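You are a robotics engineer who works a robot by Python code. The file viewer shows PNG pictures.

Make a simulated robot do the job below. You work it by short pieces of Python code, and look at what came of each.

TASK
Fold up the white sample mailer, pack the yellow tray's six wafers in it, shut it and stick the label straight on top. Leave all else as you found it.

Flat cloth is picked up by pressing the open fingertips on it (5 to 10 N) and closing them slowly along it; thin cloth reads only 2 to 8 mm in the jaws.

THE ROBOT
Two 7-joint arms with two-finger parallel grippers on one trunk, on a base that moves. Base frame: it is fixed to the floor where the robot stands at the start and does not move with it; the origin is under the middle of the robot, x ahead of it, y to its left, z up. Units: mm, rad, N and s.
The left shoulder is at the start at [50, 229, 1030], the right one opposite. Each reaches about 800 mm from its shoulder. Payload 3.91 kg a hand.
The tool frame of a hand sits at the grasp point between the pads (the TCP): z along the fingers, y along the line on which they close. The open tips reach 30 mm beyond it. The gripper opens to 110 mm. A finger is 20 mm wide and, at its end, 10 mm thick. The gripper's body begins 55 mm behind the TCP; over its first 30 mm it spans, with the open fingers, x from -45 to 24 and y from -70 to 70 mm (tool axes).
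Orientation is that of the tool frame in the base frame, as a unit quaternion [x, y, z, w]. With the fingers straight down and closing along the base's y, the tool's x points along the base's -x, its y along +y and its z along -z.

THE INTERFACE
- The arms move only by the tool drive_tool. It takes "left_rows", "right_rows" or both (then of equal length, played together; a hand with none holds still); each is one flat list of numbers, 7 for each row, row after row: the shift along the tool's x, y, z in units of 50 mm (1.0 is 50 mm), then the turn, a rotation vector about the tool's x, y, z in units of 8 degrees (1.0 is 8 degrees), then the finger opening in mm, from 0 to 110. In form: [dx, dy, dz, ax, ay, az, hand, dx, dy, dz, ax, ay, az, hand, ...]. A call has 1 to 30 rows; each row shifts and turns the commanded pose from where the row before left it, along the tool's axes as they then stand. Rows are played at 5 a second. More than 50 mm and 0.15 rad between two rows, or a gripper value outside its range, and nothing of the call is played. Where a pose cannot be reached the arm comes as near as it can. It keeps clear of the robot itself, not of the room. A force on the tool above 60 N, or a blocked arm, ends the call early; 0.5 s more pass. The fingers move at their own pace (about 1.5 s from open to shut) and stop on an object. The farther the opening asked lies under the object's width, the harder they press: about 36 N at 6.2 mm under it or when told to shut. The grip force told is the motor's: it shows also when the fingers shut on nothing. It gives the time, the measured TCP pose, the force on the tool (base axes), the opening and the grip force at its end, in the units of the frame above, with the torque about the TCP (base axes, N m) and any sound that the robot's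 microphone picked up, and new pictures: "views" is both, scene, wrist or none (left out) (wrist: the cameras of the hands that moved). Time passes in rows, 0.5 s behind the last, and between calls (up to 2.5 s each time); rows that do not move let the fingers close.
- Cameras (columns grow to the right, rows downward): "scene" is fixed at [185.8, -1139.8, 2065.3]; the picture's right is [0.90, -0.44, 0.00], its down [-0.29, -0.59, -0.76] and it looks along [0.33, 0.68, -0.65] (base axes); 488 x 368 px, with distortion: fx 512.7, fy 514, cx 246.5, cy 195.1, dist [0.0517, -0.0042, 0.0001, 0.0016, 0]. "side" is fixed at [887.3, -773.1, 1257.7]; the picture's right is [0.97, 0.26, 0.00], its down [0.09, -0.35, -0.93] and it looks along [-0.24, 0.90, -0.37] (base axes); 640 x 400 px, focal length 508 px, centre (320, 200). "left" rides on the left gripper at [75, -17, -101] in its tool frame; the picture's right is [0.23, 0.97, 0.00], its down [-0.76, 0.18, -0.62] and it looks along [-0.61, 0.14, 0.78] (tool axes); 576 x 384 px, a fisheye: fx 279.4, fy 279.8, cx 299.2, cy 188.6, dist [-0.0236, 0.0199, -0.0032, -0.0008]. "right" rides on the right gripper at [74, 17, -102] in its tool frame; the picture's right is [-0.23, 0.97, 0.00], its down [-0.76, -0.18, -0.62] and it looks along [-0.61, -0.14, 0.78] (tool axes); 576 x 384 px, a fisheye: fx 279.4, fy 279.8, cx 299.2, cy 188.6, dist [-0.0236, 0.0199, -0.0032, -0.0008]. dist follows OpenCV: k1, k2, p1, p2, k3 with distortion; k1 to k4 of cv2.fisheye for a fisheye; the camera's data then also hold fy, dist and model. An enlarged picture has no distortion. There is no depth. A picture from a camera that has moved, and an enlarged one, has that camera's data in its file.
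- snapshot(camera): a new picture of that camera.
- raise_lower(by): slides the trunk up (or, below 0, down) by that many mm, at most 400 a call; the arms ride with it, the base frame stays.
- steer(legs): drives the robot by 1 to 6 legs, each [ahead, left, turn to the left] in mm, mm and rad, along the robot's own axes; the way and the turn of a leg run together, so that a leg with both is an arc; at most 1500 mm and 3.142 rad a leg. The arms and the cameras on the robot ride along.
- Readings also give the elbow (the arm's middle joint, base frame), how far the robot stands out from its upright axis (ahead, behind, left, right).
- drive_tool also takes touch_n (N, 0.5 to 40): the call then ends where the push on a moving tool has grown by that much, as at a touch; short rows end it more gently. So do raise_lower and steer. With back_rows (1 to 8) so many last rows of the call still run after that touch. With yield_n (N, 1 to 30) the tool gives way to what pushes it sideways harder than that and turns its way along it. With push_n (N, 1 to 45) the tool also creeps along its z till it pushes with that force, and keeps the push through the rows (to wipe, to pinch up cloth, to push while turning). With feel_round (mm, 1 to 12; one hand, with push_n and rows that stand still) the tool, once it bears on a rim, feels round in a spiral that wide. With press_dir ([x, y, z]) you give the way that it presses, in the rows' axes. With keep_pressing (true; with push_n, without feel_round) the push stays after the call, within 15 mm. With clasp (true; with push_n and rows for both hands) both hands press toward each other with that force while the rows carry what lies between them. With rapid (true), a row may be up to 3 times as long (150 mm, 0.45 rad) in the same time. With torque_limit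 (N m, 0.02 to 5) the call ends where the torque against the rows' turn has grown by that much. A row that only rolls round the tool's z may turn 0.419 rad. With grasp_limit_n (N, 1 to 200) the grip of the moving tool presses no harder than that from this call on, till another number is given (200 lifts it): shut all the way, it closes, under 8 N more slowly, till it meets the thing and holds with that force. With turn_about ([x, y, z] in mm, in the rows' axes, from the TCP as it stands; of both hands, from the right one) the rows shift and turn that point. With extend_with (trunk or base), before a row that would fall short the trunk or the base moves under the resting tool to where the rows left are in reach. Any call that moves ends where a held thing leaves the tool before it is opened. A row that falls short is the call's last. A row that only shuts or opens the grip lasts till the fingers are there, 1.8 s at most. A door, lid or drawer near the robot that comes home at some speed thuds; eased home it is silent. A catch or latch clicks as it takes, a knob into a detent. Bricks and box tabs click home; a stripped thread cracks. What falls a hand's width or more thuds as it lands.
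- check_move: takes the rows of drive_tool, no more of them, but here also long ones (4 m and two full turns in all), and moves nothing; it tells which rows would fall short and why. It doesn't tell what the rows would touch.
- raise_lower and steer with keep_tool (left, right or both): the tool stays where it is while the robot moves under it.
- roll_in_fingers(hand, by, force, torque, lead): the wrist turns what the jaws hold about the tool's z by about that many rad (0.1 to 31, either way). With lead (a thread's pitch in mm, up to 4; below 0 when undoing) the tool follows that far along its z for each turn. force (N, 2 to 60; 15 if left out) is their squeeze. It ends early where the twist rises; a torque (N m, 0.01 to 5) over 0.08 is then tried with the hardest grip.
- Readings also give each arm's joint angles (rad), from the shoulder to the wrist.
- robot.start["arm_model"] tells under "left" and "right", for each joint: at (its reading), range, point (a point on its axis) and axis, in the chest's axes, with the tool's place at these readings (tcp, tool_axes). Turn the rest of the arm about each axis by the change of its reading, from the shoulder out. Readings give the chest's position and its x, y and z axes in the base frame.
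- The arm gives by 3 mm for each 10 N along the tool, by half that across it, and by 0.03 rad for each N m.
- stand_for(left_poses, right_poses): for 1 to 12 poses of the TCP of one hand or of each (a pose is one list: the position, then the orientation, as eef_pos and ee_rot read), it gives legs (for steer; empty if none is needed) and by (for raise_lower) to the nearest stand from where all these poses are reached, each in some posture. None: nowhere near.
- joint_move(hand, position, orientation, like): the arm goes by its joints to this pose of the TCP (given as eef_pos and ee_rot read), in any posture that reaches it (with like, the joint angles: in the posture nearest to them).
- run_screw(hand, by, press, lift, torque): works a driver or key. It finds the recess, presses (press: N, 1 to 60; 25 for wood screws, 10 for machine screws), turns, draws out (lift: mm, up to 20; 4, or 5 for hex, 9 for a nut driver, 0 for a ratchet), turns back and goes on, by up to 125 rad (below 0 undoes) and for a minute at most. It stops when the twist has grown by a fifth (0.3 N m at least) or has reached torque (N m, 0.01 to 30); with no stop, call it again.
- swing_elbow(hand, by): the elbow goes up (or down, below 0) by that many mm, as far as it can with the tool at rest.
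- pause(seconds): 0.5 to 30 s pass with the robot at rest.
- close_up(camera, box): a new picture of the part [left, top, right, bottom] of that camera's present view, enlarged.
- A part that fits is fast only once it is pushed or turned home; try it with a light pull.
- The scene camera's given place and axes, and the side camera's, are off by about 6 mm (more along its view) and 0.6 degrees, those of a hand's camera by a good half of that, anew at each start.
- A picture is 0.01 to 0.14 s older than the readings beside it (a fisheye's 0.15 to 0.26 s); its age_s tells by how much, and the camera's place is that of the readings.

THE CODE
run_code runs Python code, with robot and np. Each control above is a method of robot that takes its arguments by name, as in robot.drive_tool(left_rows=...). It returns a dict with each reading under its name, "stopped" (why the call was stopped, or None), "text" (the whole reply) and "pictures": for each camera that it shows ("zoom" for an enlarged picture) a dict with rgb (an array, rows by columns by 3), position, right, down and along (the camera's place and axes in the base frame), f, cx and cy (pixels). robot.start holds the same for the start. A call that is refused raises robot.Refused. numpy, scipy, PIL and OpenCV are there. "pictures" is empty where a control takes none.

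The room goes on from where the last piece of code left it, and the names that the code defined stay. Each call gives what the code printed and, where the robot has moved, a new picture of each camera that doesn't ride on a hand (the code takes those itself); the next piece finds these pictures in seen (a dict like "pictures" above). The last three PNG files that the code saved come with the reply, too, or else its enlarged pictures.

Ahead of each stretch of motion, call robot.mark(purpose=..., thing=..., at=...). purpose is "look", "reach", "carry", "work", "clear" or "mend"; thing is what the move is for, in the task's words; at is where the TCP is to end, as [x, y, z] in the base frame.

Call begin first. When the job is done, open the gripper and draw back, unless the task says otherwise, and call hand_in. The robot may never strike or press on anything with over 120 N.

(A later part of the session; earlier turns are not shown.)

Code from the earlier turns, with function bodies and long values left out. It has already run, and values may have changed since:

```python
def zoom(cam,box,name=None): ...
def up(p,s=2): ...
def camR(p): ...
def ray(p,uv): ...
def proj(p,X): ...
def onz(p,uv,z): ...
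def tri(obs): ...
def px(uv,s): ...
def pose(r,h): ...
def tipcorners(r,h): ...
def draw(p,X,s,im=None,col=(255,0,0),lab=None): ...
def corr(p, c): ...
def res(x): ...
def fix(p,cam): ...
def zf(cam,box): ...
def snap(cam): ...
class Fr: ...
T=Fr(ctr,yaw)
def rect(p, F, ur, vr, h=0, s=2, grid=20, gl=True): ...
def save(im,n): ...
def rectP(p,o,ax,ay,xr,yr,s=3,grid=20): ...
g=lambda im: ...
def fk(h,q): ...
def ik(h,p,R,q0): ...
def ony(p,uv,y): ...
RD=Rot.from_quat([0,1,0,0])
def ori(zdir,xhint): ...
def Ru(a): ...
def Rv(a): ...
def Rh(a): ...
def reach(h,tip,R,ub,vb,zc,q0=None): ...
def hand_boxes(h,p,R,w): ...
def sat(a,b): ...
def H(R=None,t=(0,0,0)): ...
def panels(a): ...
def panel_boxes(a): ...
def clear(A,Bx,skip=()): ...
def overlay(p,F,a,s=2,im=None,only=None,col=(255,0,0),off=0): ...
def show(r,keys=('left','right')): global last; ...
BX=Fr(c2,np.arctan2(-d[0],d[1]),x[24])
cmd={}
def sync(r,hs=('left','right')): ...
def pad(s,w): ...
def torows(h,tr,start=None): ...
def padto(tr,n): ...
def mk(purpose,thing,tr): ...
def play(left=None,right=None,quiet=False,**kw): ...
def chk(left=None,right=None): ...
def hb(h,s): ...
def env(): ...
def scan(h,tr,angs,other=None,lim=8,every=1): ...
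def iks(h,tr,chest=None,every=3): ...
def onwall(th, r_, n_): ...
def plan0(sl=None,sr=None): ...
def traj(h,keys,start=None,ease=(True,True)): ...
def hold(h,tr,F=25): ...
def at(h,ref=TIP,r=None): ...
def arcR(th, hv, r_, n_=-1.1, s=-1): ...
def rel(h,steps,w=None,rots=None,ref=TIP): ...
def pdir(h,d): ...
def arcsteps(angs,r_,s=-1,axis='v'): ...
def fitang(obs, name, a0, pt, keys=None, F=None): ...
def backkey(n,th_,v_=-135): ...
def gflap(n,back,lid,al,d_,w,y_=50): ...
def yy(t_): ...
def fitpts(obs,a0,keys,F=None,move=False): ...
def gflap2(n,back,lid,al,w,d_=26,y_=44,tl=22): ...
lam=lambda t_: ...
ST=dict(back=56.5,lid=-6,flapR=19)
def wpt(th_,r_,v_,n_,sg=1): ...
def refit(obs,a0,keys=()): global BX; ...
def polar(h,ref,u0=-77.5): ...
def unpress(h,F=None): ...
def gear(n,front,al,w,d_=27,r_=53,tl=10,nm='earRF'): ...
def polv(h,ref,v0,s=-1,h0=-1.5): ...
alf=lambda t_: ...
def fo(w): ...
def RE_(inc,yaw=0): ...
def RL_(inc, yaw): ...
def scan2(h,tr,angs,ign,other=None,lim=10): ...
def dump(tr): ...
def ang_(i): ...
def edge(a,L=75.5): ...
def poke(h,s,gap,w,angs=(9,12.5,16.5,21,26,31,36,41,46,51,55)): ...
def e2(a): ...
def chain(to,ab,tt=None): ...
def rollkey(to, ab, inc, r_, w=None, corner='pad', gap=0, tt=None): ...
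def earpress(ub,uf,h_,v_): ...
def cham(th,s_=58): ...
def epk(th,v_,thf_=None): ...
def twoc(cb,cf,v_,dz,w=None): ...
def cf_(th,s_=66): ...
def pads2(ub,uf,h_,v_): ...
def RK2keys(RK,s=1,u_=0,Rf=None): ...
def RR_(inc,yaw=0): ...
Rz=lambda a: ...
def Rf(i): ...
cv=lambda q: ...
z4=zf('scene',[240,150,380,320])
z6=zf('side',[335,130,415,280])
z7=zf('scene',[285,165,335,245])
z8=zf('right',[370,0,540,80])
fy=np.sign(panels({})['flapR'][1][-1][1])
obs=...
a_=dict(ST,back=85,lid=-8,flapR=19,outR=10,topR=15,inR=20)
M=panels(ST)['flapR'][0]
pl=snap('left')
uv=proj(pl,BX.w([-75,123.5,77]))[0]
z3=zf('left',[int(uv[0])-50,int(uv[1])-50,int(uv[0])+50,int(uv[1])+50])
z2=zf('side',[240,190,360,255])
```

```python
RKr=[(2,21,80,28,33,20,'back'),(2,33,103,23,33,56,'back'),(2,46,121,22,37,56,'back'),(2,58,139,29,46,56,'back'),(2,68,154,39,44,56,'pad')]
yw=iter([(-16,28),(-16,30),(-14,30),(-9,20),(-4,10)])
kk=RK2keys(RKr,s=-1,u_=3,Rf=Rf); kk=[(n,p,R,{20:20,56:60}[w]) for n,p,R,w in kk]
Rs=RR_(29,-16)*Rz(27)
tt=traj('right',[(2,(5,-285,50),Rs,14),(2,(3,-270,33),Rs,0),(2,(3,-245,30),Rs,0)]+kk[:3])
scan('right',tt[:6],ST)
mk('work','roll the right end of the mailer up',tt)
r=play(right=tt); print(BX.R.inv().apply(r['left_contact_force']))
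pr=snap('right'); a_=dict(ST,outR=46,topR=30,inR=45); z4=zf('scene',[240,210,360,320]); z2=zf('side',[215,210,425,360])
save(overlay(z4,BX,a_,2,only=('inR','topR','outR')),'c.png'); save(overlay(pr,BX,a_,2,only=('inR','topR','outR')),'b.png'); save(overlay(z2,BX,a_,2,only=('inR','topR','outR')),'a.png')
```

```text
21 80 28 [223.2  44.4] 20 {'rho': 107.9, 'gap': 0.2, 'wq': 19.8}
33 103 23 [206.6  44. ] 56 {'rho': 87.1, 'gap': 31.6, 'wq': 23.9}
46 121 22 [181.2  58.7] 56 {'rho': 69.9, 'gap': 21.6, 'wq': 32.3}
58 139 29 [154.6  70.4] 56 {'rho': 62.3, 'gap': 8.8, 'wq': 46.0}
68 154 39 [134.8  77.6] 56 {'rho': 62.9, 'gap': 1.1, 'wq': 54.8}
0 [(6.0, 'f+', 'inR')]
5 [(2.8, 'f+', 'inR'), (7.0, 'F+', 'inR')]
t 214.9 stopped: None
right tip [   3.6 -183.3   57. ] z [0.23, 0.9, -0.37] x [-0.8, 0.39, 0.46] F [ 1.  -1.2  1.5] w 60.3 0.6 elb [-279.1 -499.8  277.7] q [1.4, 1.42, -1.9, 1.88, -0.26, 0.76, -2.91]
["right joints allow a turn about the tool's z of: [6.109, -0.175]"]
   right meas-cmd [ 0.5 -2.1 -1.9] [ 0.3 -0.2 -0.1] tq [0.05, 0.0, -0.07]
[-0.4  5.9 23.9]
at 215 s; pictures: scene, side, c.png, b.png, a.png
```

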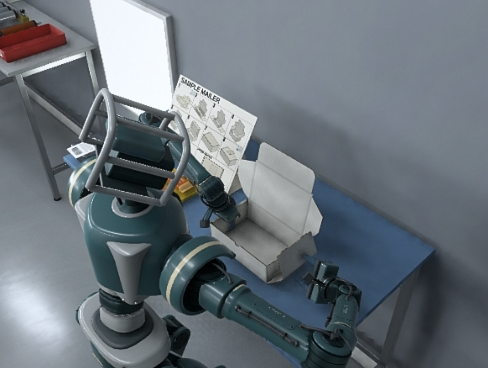

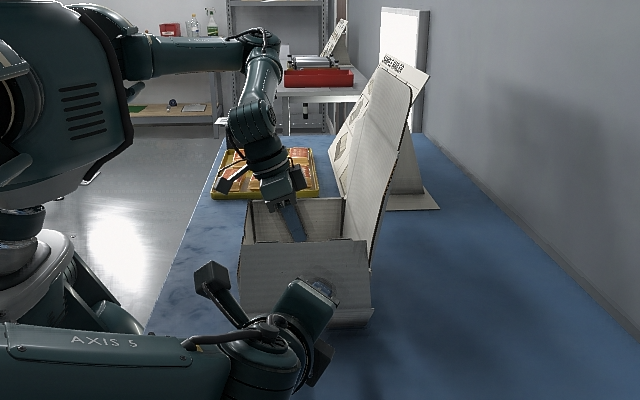

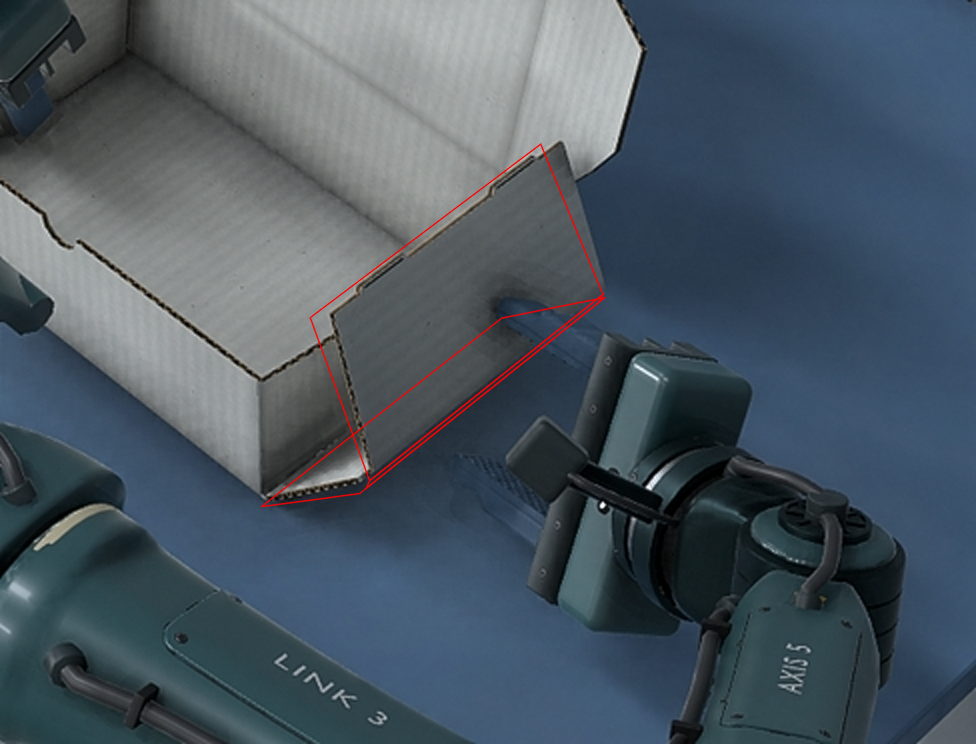

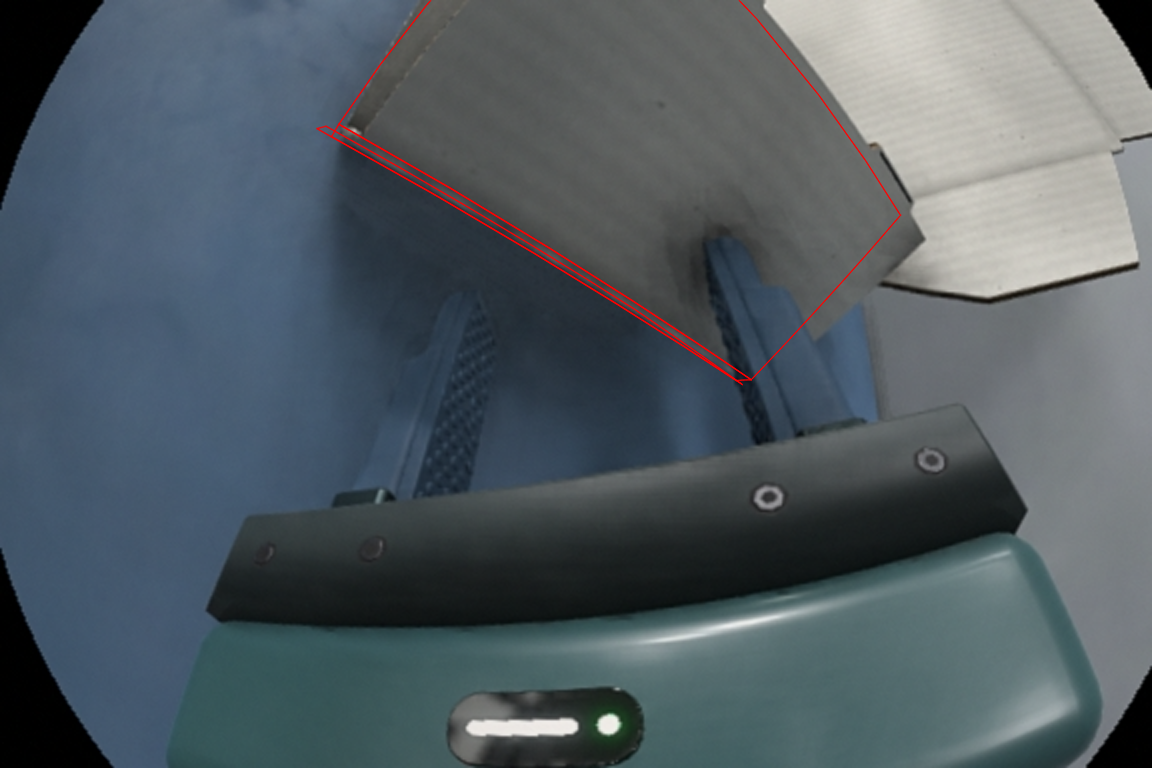

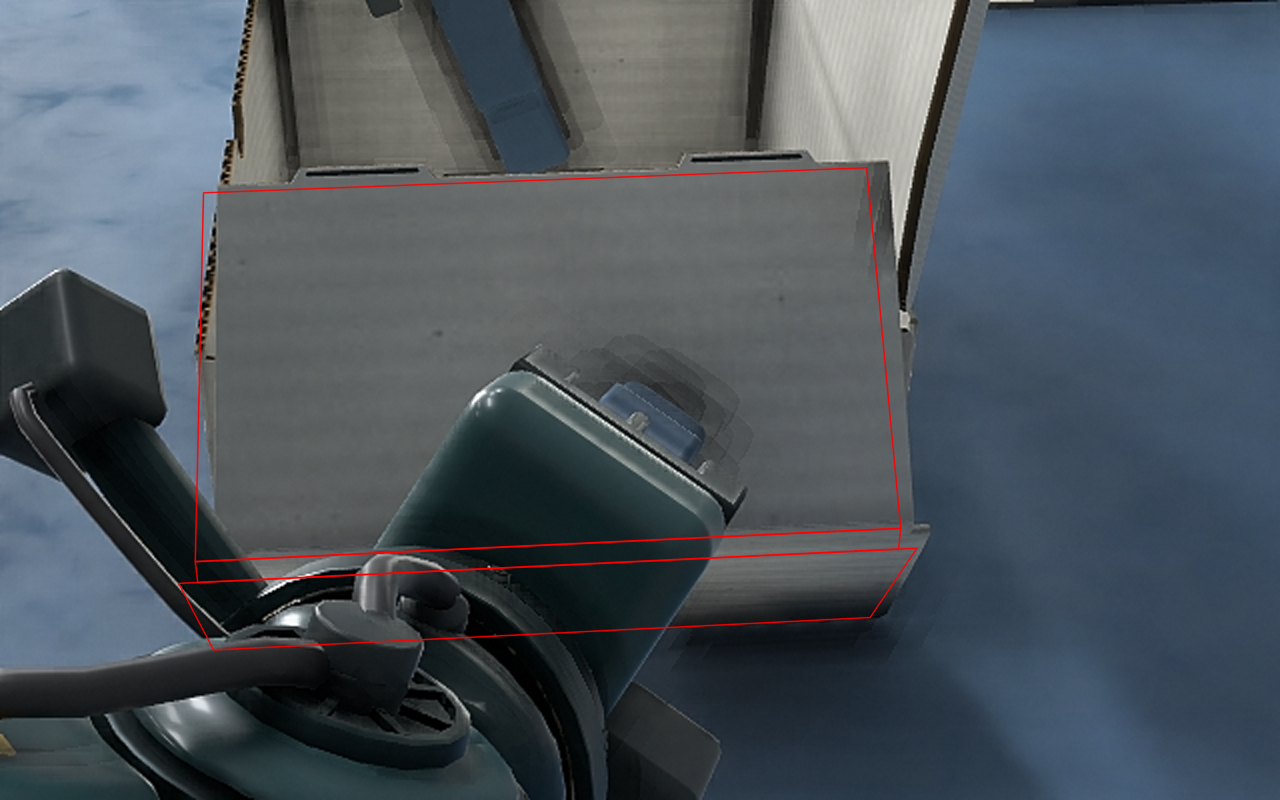

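```python
p_,R_,w_=cmd['right']; cmd['right']=(p_+BX.R.apply([0,-1.5,-1.5]),R_,w_)
RKs=[(2,58,139,29,44,56,'back'),(2,68,154,39,43,56,'pad'),(2,76,170,48,46,56,'pad'),(2,83,188,59,47,56,'pad'),(2,88,210,72,48,None,'pad'),(2,89.5,230,83,52,None,'pad'),(2,90,246,90,56,None,'pad')]
yw=iter([(-9,20,0),(-4,10,0),(-1,3,0),(0,0,-3),(0,0,-9),(0,0,-16),(0,0,-22)])
def Rf(i): a,b,c=next(yw); return Rv(c)*RR_(i,a)*Rz(b)
k2=RK2keys(RKs,s=-1,u_=4,Rf=Rf)
k2=[(n,np.array(p)+(du,0,dh),R,w+dw) for (n,p,R,w),du,dh,dw in zip(k2,(0,0,0,0,1,3,6),(0,0,0,0,1,2,3),(4,0,0,0,0,0,0))]
tt=traj('right',k2); torows('right',tt); iks('right',tt,every=4)
scan2('right',tt,dict(ST,outR=90,topR=90,inR=90),('inR','topR','outR','earRF','earRB'))
mk('work','roll the right end of the mailer over its ears',tt)
r=play(right=tt); print(BX.R.inv().apply(r['left_contact_force']))
pr=snap('right'); a_=dict(ST,outR=90,topR=73,inR=83,earRF=90,earRB=90); z4=zf('scene',[230,210,330,300]); z2=zf('side',[215,210,425,360])
save(overlay(z4,BX,a_,2,only=('inR','topR','outR')),'c.png'); save(overlay(pr,BX,a_,2,only=('inR','topR','outR')),'b.png'); save(overlay(z2,BX,a_,2,only=('inR','topR','outR')),'a.png')
```

```text
58 139 29 [156.1  69. ] 56 {'rho': 62.0, 'gap': 10.7, 'wq': 43.7}
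68 154 39 [135.7  77.1] 56 {'rho': 62.8, 'gap': 2.1, 'wq': 53.6}
76 170 48 [119.8  72.6] 56 {'rho': 57.2, 'gap': -1.2, 'wq': 57.4}
83 188 59 [110.2  63.6] 56 {'rho': 51.2, 'gap': -0.0, 'wq': 56.1}
88 210 72 [105.9  52. ] 49.8 {'rho': 45.9, 'gap': 0.0, 'wq': 49.8}
89.5 230 83 [107.6  39.7] 41.7 {'rho': 38.7, 'gap': -0.0, 'wq': 41.7}
90 246 90 [112.1  29.4] 31.9 {'rho': 30.9, 'gap': 0.0, 'wq': 31.9}
0 [1.45, 1.39, -1.9, 1.9, -0.4, 0.76, -2.85] 0.0 elbow [-271.1 -497.4  281. ]
4 [1.7, 1.21, -1.95, 1.99, -0.88, 0.83, -2.62] 0.0 elbow [-217.4 -479.5  304.8]
8 [1.85, 1.01, -2.03, 2.12, -1.4, 0.88, -2.18] 0.0 elbow [-167.3 -448.3  337.5]
12 [1.84, 0.79, -2.06, 2.26, -1.97, 1.13, -1.61] 0.0 elbow [-119.6 -405.   347.5]
13 [1.83, 0.75, -2.08, 2.28, -2.06, 1.19, -1.51] 0.0 elbow [-110.2 -394.6  347.3]
t 218.1 stopped: None
right tip [   9.8 -111.5   35.8] z [0.39, -0.0, -0.92] x [-0.92, -0.0, -0.39] F [-2.8 -4.9  7.1] w 32.5 4.9 elb [-104.6 -379.9  377.5] q [1.95, 0.7, -2.2, 2.29, -2.03, 1.11, -1.45]
["right joints allow a turn about the tool's z of: [5.236, -1.745]"]
   right meas-cmd [-0.6  0.7  3.3] [-0.1 -0.8  0. ] tq [-0.11, 0.04, -0.11]
[ 0.6  4.4 22. ]
at 218 s; pictures: scene, side, c.png, b.png, a.png
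```

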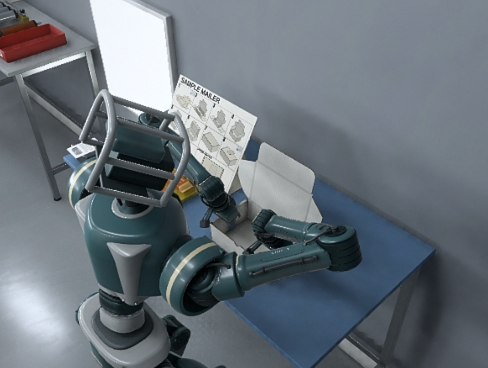

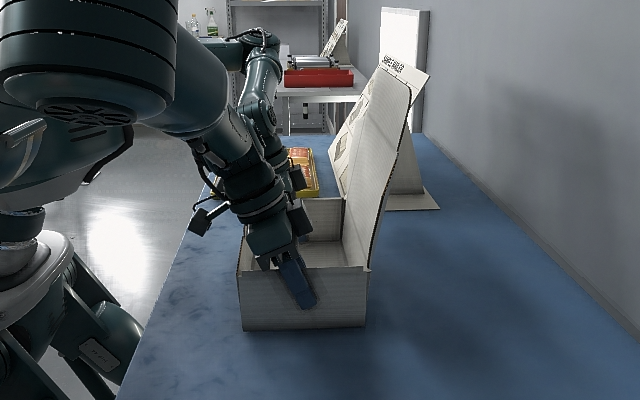

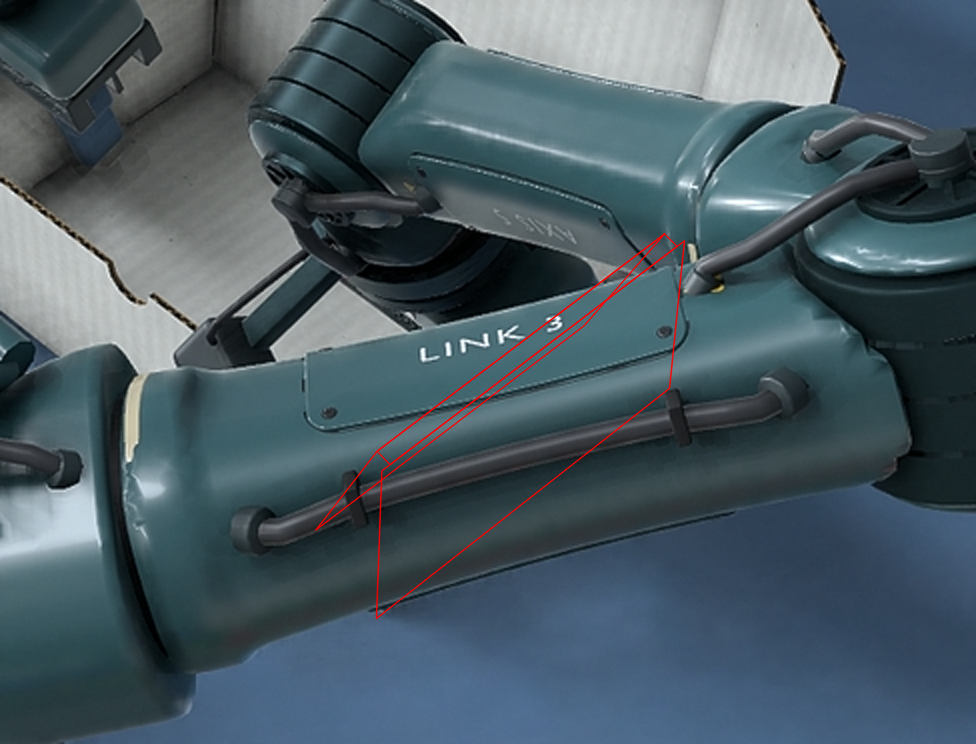

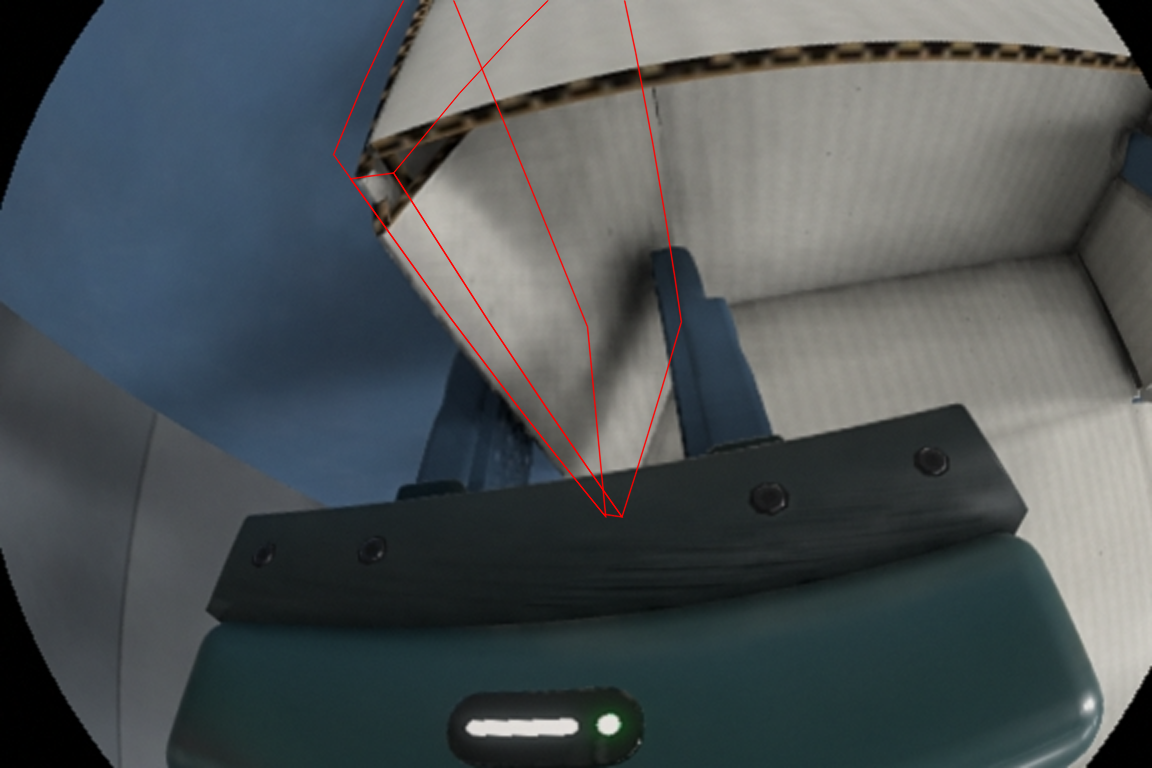

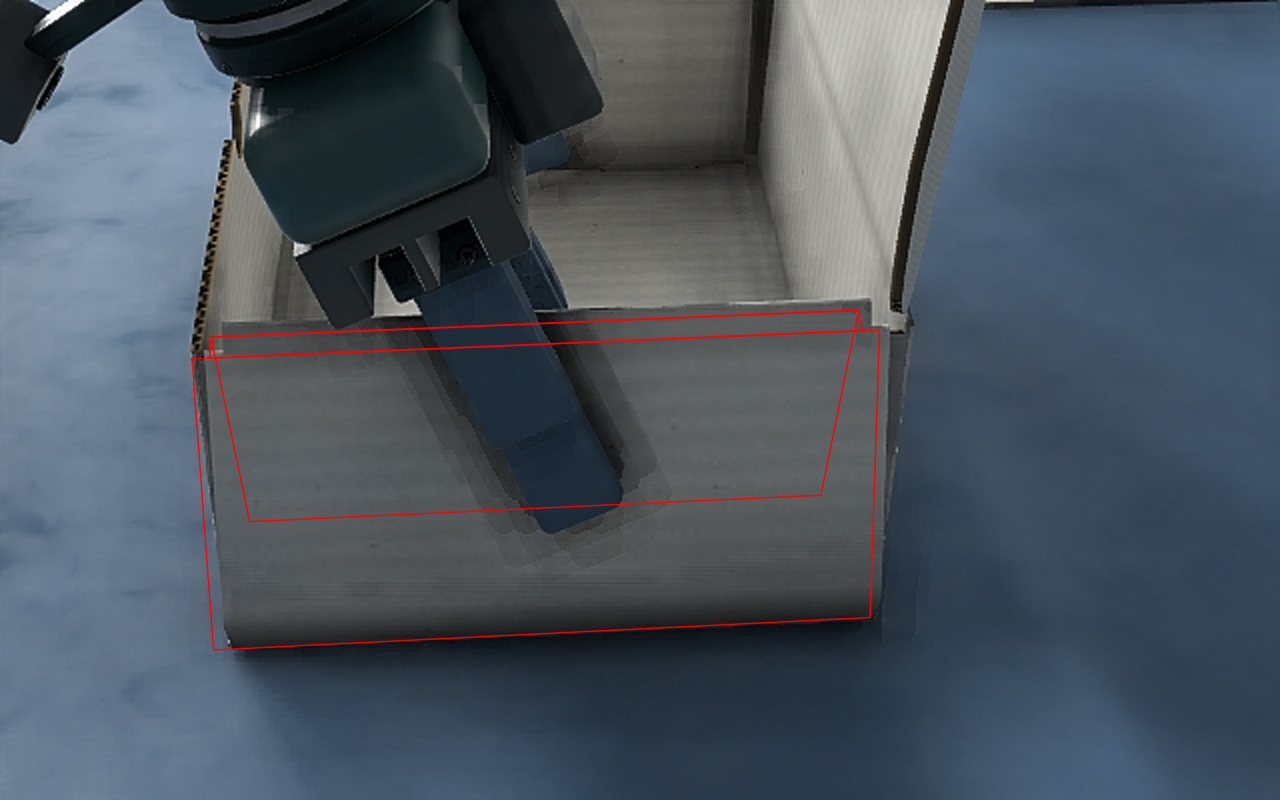

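```python
RTr=Ru(-1.0)*Rv(-22)*RD
tt=traj('right',[(2,(12,-118.5,24),Ru(-0.5)*Rv(-22)*RD,19),(1,(13,-121.3,20),RTr,13),(1,(13,-123.3,17),RTr,0),(2,(13,-123.5,15),RTr,0)])
mk('work','lock the right end of the mailer: tabs into their slots',tt)
r=play(right=tt); print(BX.R.inv().apply(r['left_contact_force']))
pr=snap('right'); uv=proj(pr,BX.w([-72,-123.5,77]))[0]
z3=zf('right',[int(uv[0])-50,int(uv[1])-50,int(uv[0])+50,int(uv[1])+50]); pl=snap('left'); uv=proj(pl,BX.w([0,-120,20]))[0]; print(uv)
z5=zf('left',[max(0,int(uv[0])-45),int(uv[1])-60,int(uv[0])+45,int(uv[1])+60]); z2=zf('side',[225,230,385,340])
save(up(z2,2),'a.png'); save(up(z3,2),'b.png'); save(g(up(z5,2)),'c.png')
```

```text
t 219.6 stopped: None
right tip [  12.3 -123.7   24.2] z [0.38, -0.01, -0.92] x [-0.92, -0.0, -0.38] F [ -2.8 -10.2  20.3] w 8.3 36.1 elb [-113.1 -390.6  365.8] q [1.91, 0.73, -2.21, 2.28, -2.07, 1.11, -1.48]
["right joints allow a turn about the tool's z of: [5.411, -1.745]"]
   right meas-cmd [-0.9 -0.4  9.1] [ 0.5 -0.5 -0.2] tq [0.37, 0.21, 0.03]
[ 2.5  5.1 23.7]
[-19.  107.4]
at 220 s; pictures: scene, side, a.png, b.png, c.png
```

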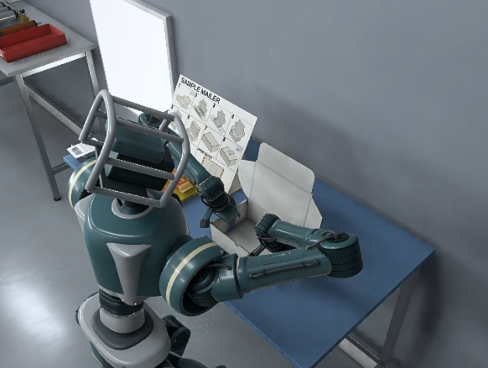

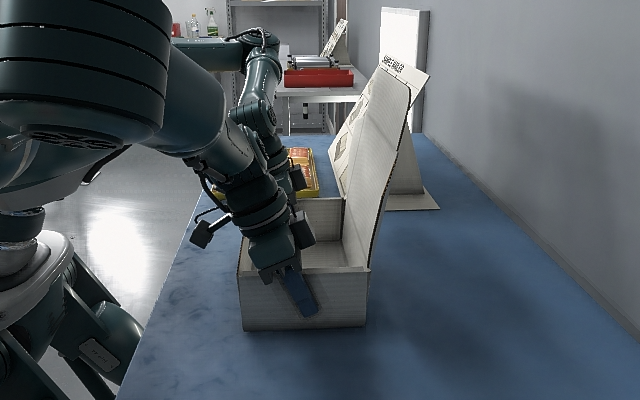

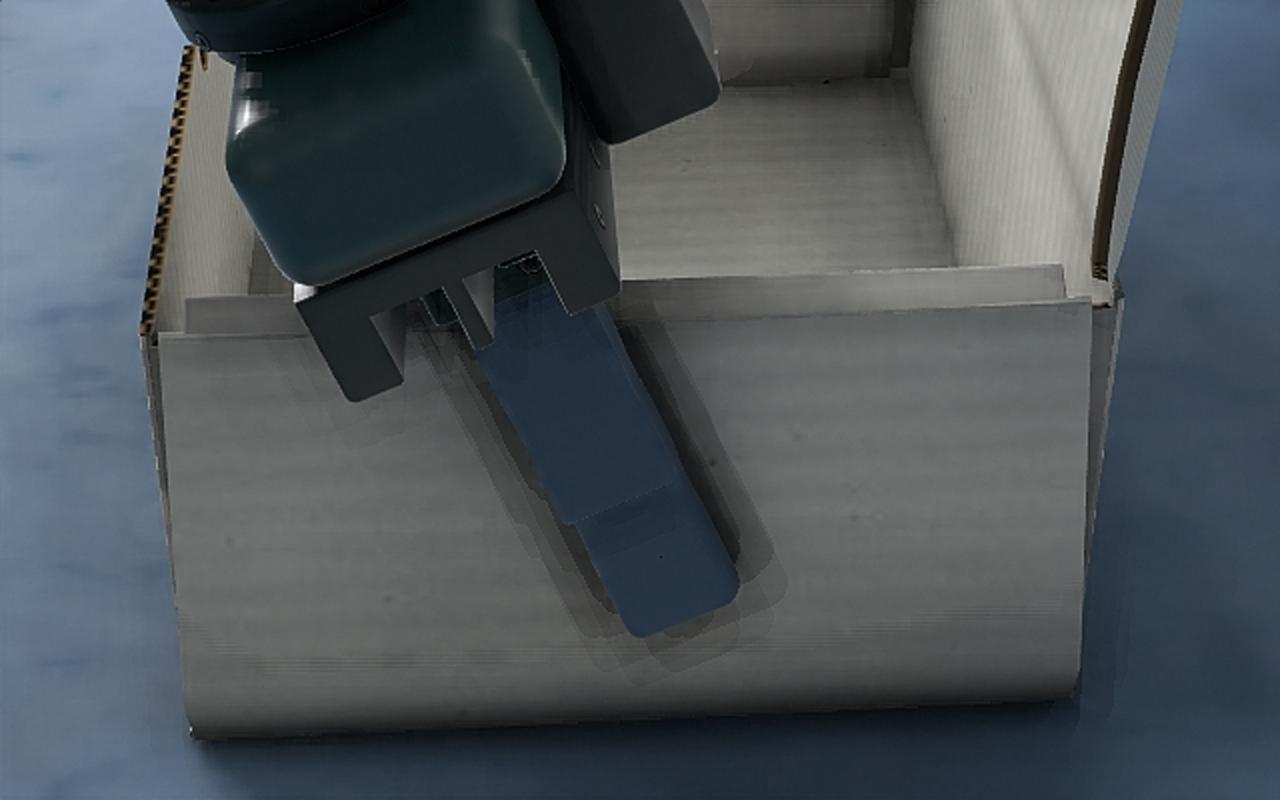

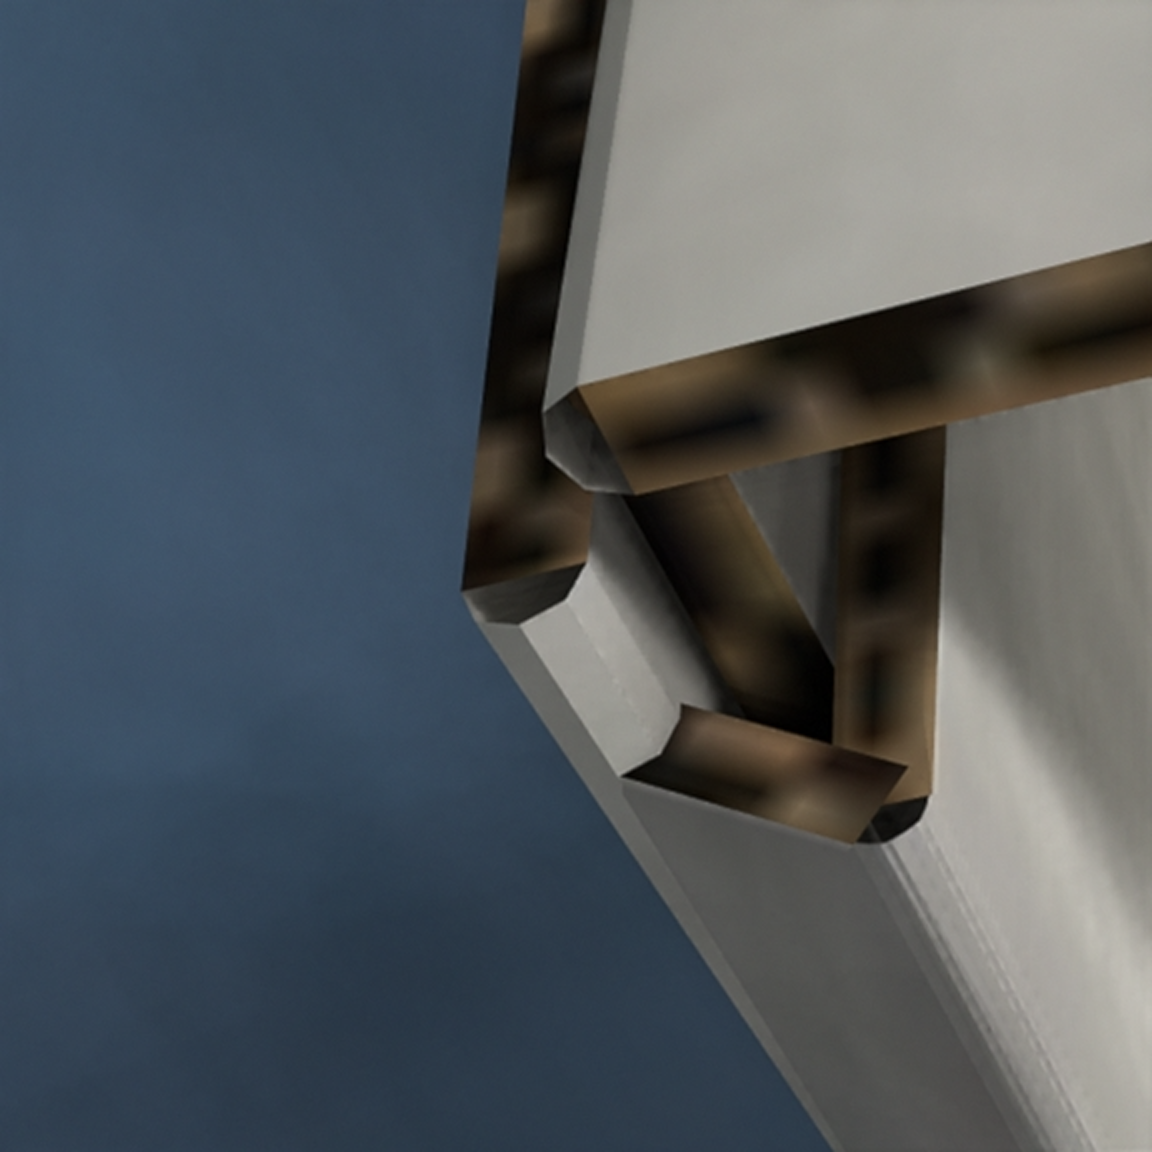

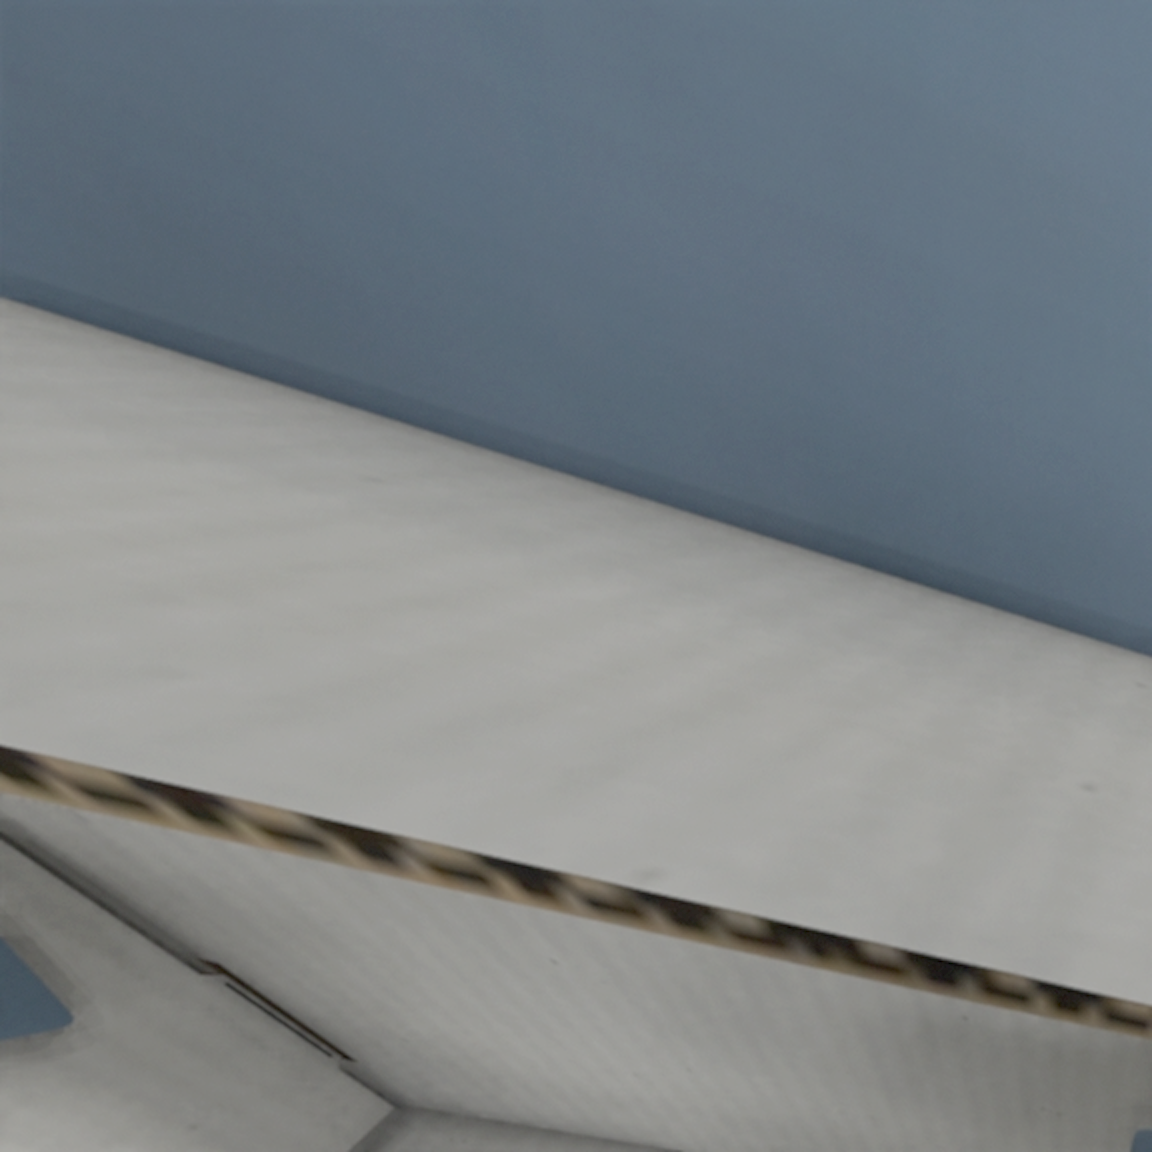

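```python
tt=traj('right',[(1,(13,-124.2,14),RTr,0),(3,(13,-124.8,1),RTr,0),(4,(14,-124.8,-13),RTr,0)])
r=play(right=tt,grasp_limit_n=8); print(BX.R.inv().apply(r['left_contact_force']))
pr=snap('right'); uv=proj(pr,BX.w([-72,-123.5,77]))[0]
z3=zf('right',[int(uv[0])-50,int(uv[1])-50,int(uv[0])+50,int(uv[1])+50])
z5=zf('left',[0,110,60,170]); z2=zf('side',[225,230,385,340])
save(up(z2,2),'a.png'); save(up(z3,2),'b.png'); save(g(up(z5,2)),'c.png')
```

```text
t 221.6 stopped: None
right tip [  12.5 -123.2    5.4] z [0.36, -0.01, -0.93] x [-0.93, -0.0, -0.36] F [ -4.9 -11.6  46.6] w 10.1 9.3 elb [-105.7 -391.5  342.1] q [1.8, 0.74, -2.16, 2.24, -2.12, 1.13, -1.5]
["right joints allow a turn about the tool's z of: [5.411, -1.745]", 'heard: click, click']
   right meas-cmd [-1.2  1.5 18.5] [ 0.4  0.7 -0.1] tq [0.07, 1.29, -0.28]
[ 4.8  4.5 21.3]
at 224 s; pictures: scene, side, a.png, b.png, c.png
```

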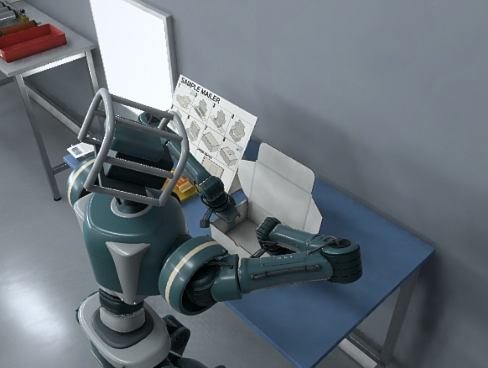

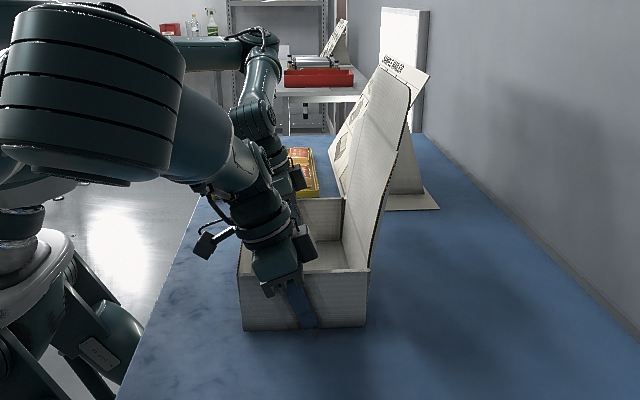

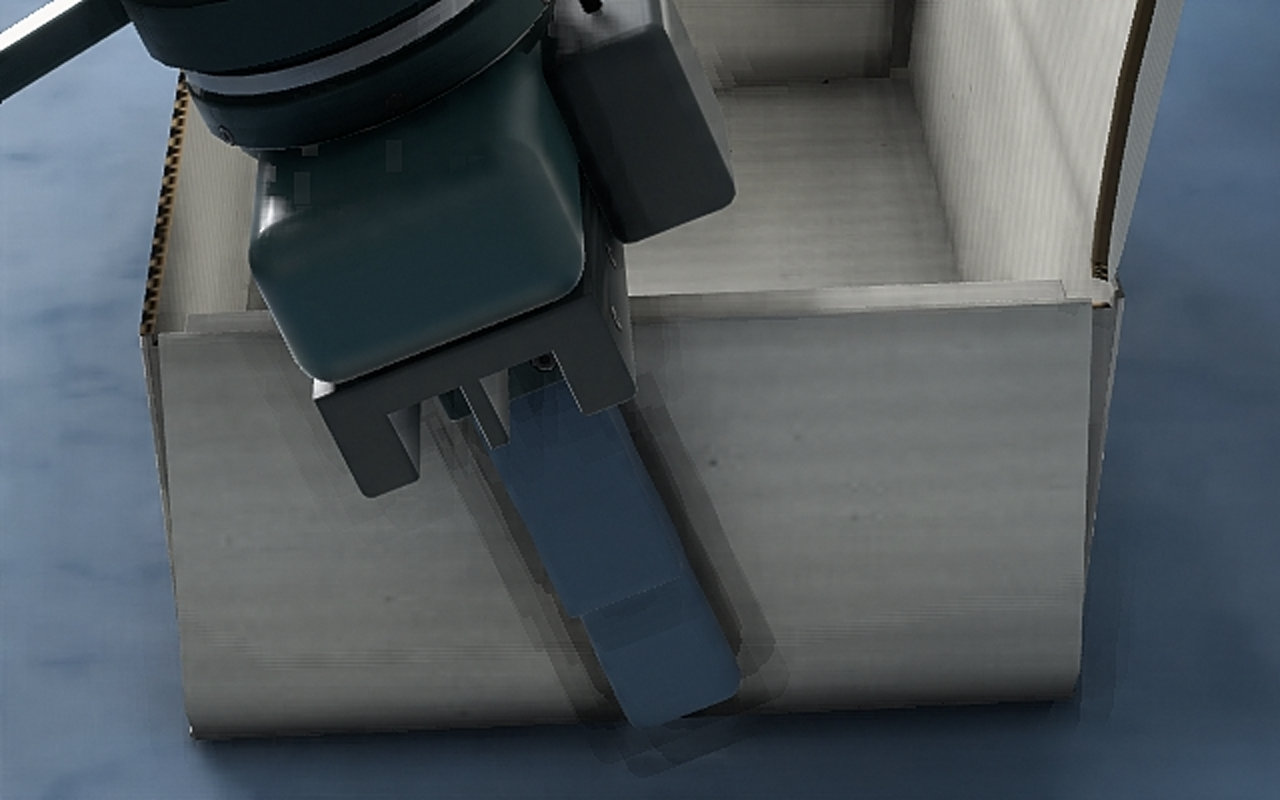

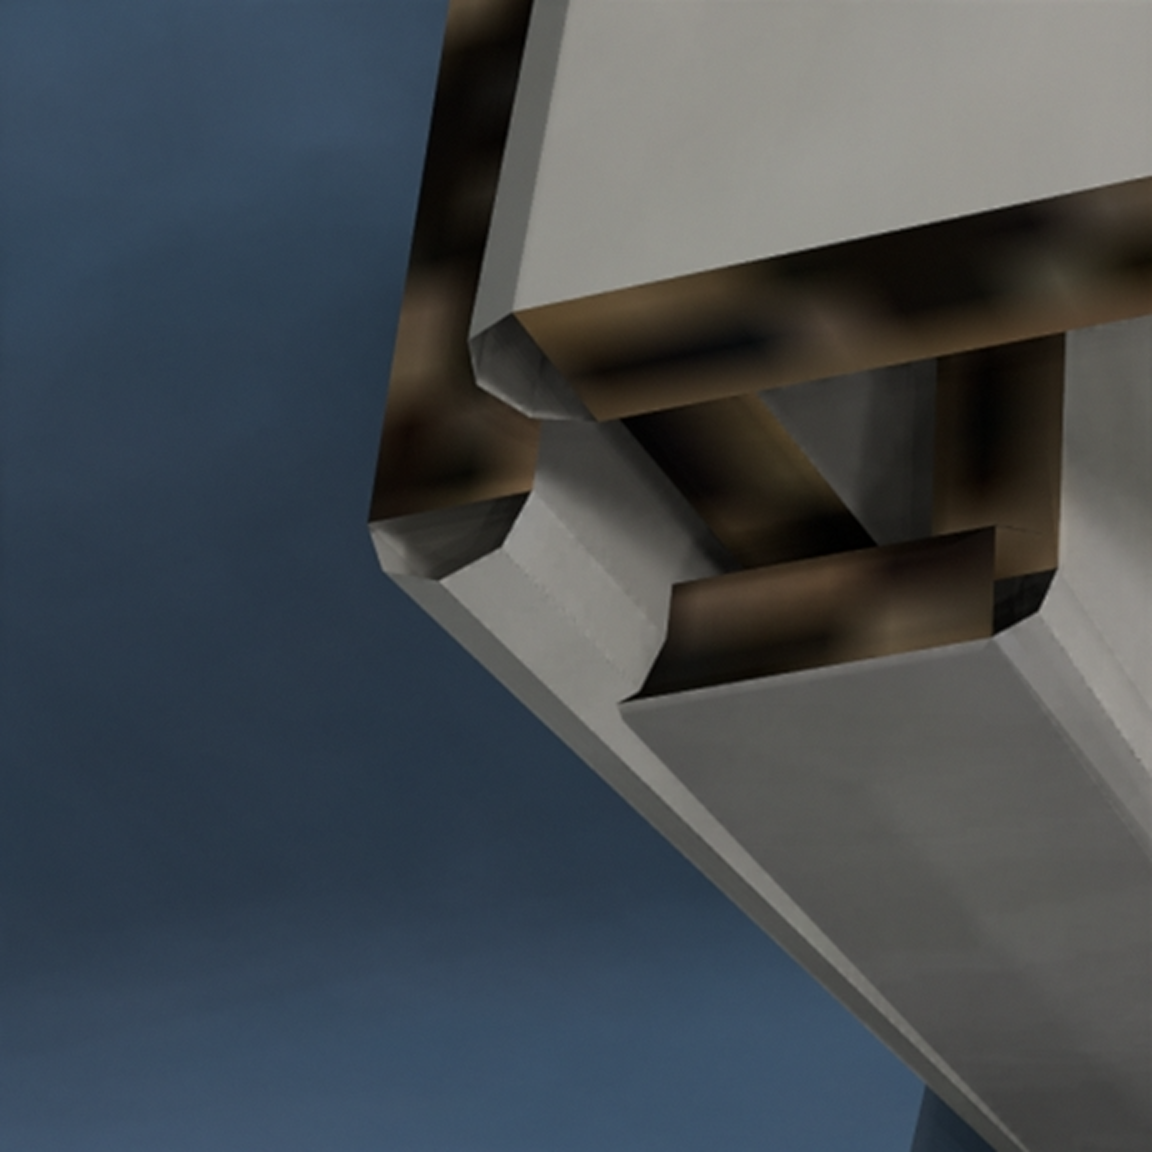

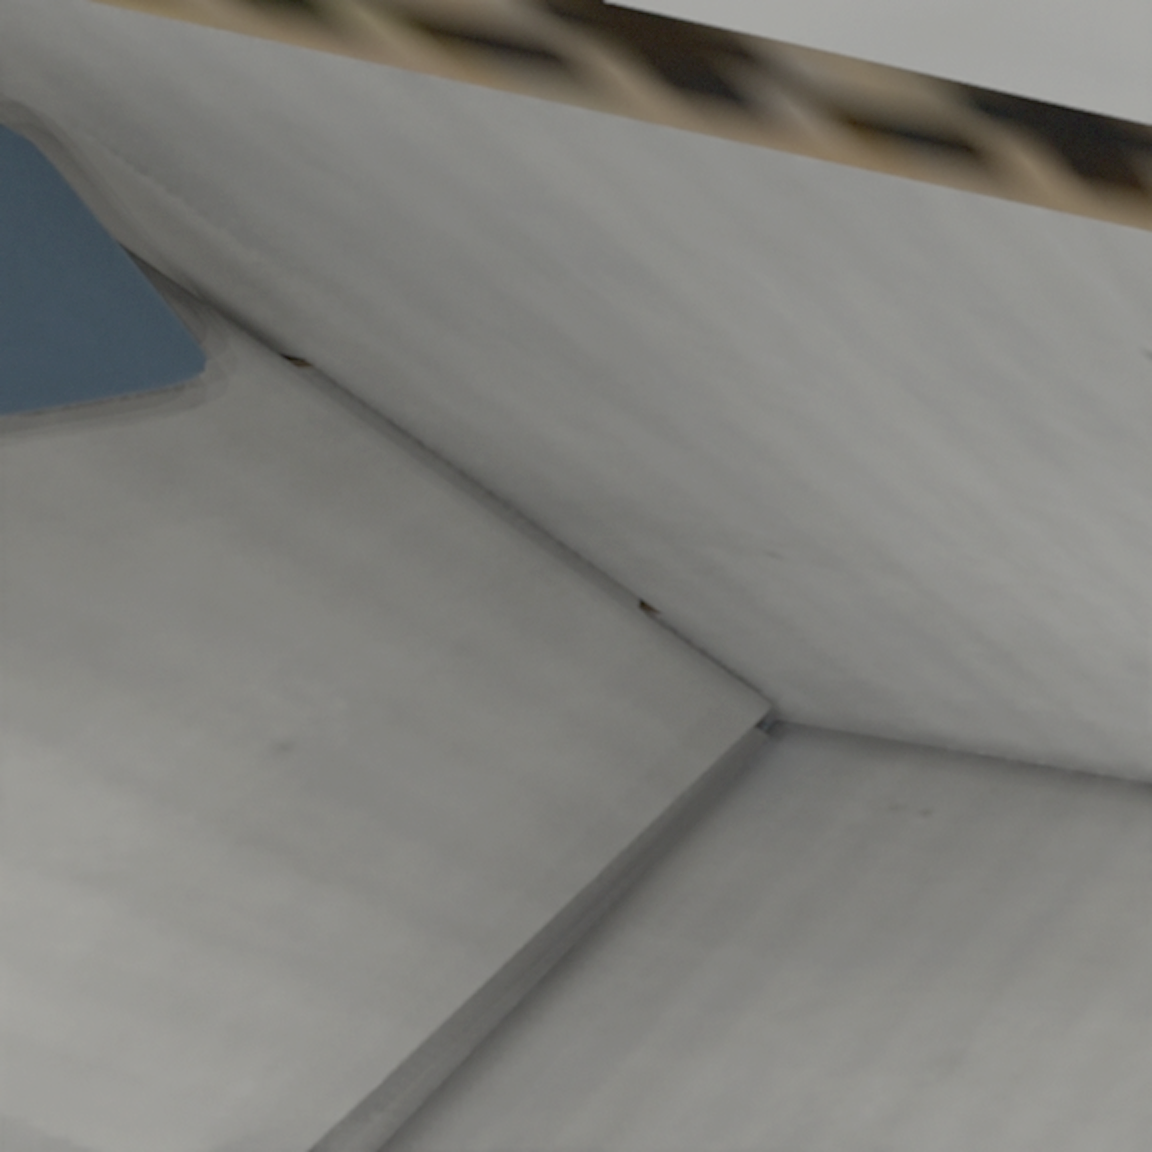

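```python
ST.update(outR=90,topR=90,inR=90,earRF=90,earRB=90)
ps=snap('scene'); pd_=snap('side')
save(up(ps,2),'a.png'); save(up(pd_,2),'b.png')
c=proj(ps,T.w([[-180,335,0],[60,335,0],[60,820,0],[-180,820,0],[-100,750,100]])); print(c)
c2=proj(pd_,T.w([[-180,335,0],[60,335,0],[60,820,0],[-180,820,0],[-100,750,100]])); print(c2)
show(last)
```

```text
[[146.6 221. ]
 [202.  189.3]
 [127.3 133.6]
 [ 74.4 157.5]
 [ 97.1 135.5]]
[[209.7 198.6]
 [323.  195.9]
 [312.8 138. ]
 [232.9 139.5]
 [256.7 110.7]]
t 221.6 stopped: None
left tip [  9.3 122.5   3.6] z [0.33, 0.0, -0.94] x [-0.94, 0.0, -0.33] F [ 4.8  4.5 21.3] w 9.5 6.6 elb [-65.6 407.6 290.9] q [1.56, 0.55, -1.87, 2.14, -2.09, 1.36, -1.42]
right tip [  12.5 -123.2    5.4] z [0.36, -0.01, -0.93] x [-0.93, -0.0, -0.36] F [ -4.9 -11.6  46.6] w 10.1 9.3 elb [-105.7 -391.5  342.1] q [1.8, 0.74, -2.16, 2.24, -2.12, 1.13, -1.5]
["right joints allow a turn about the tool's z of: [5.411, -1.745]", 'heard: click, click']
at 227 s; pictures: a.png, b.png
```

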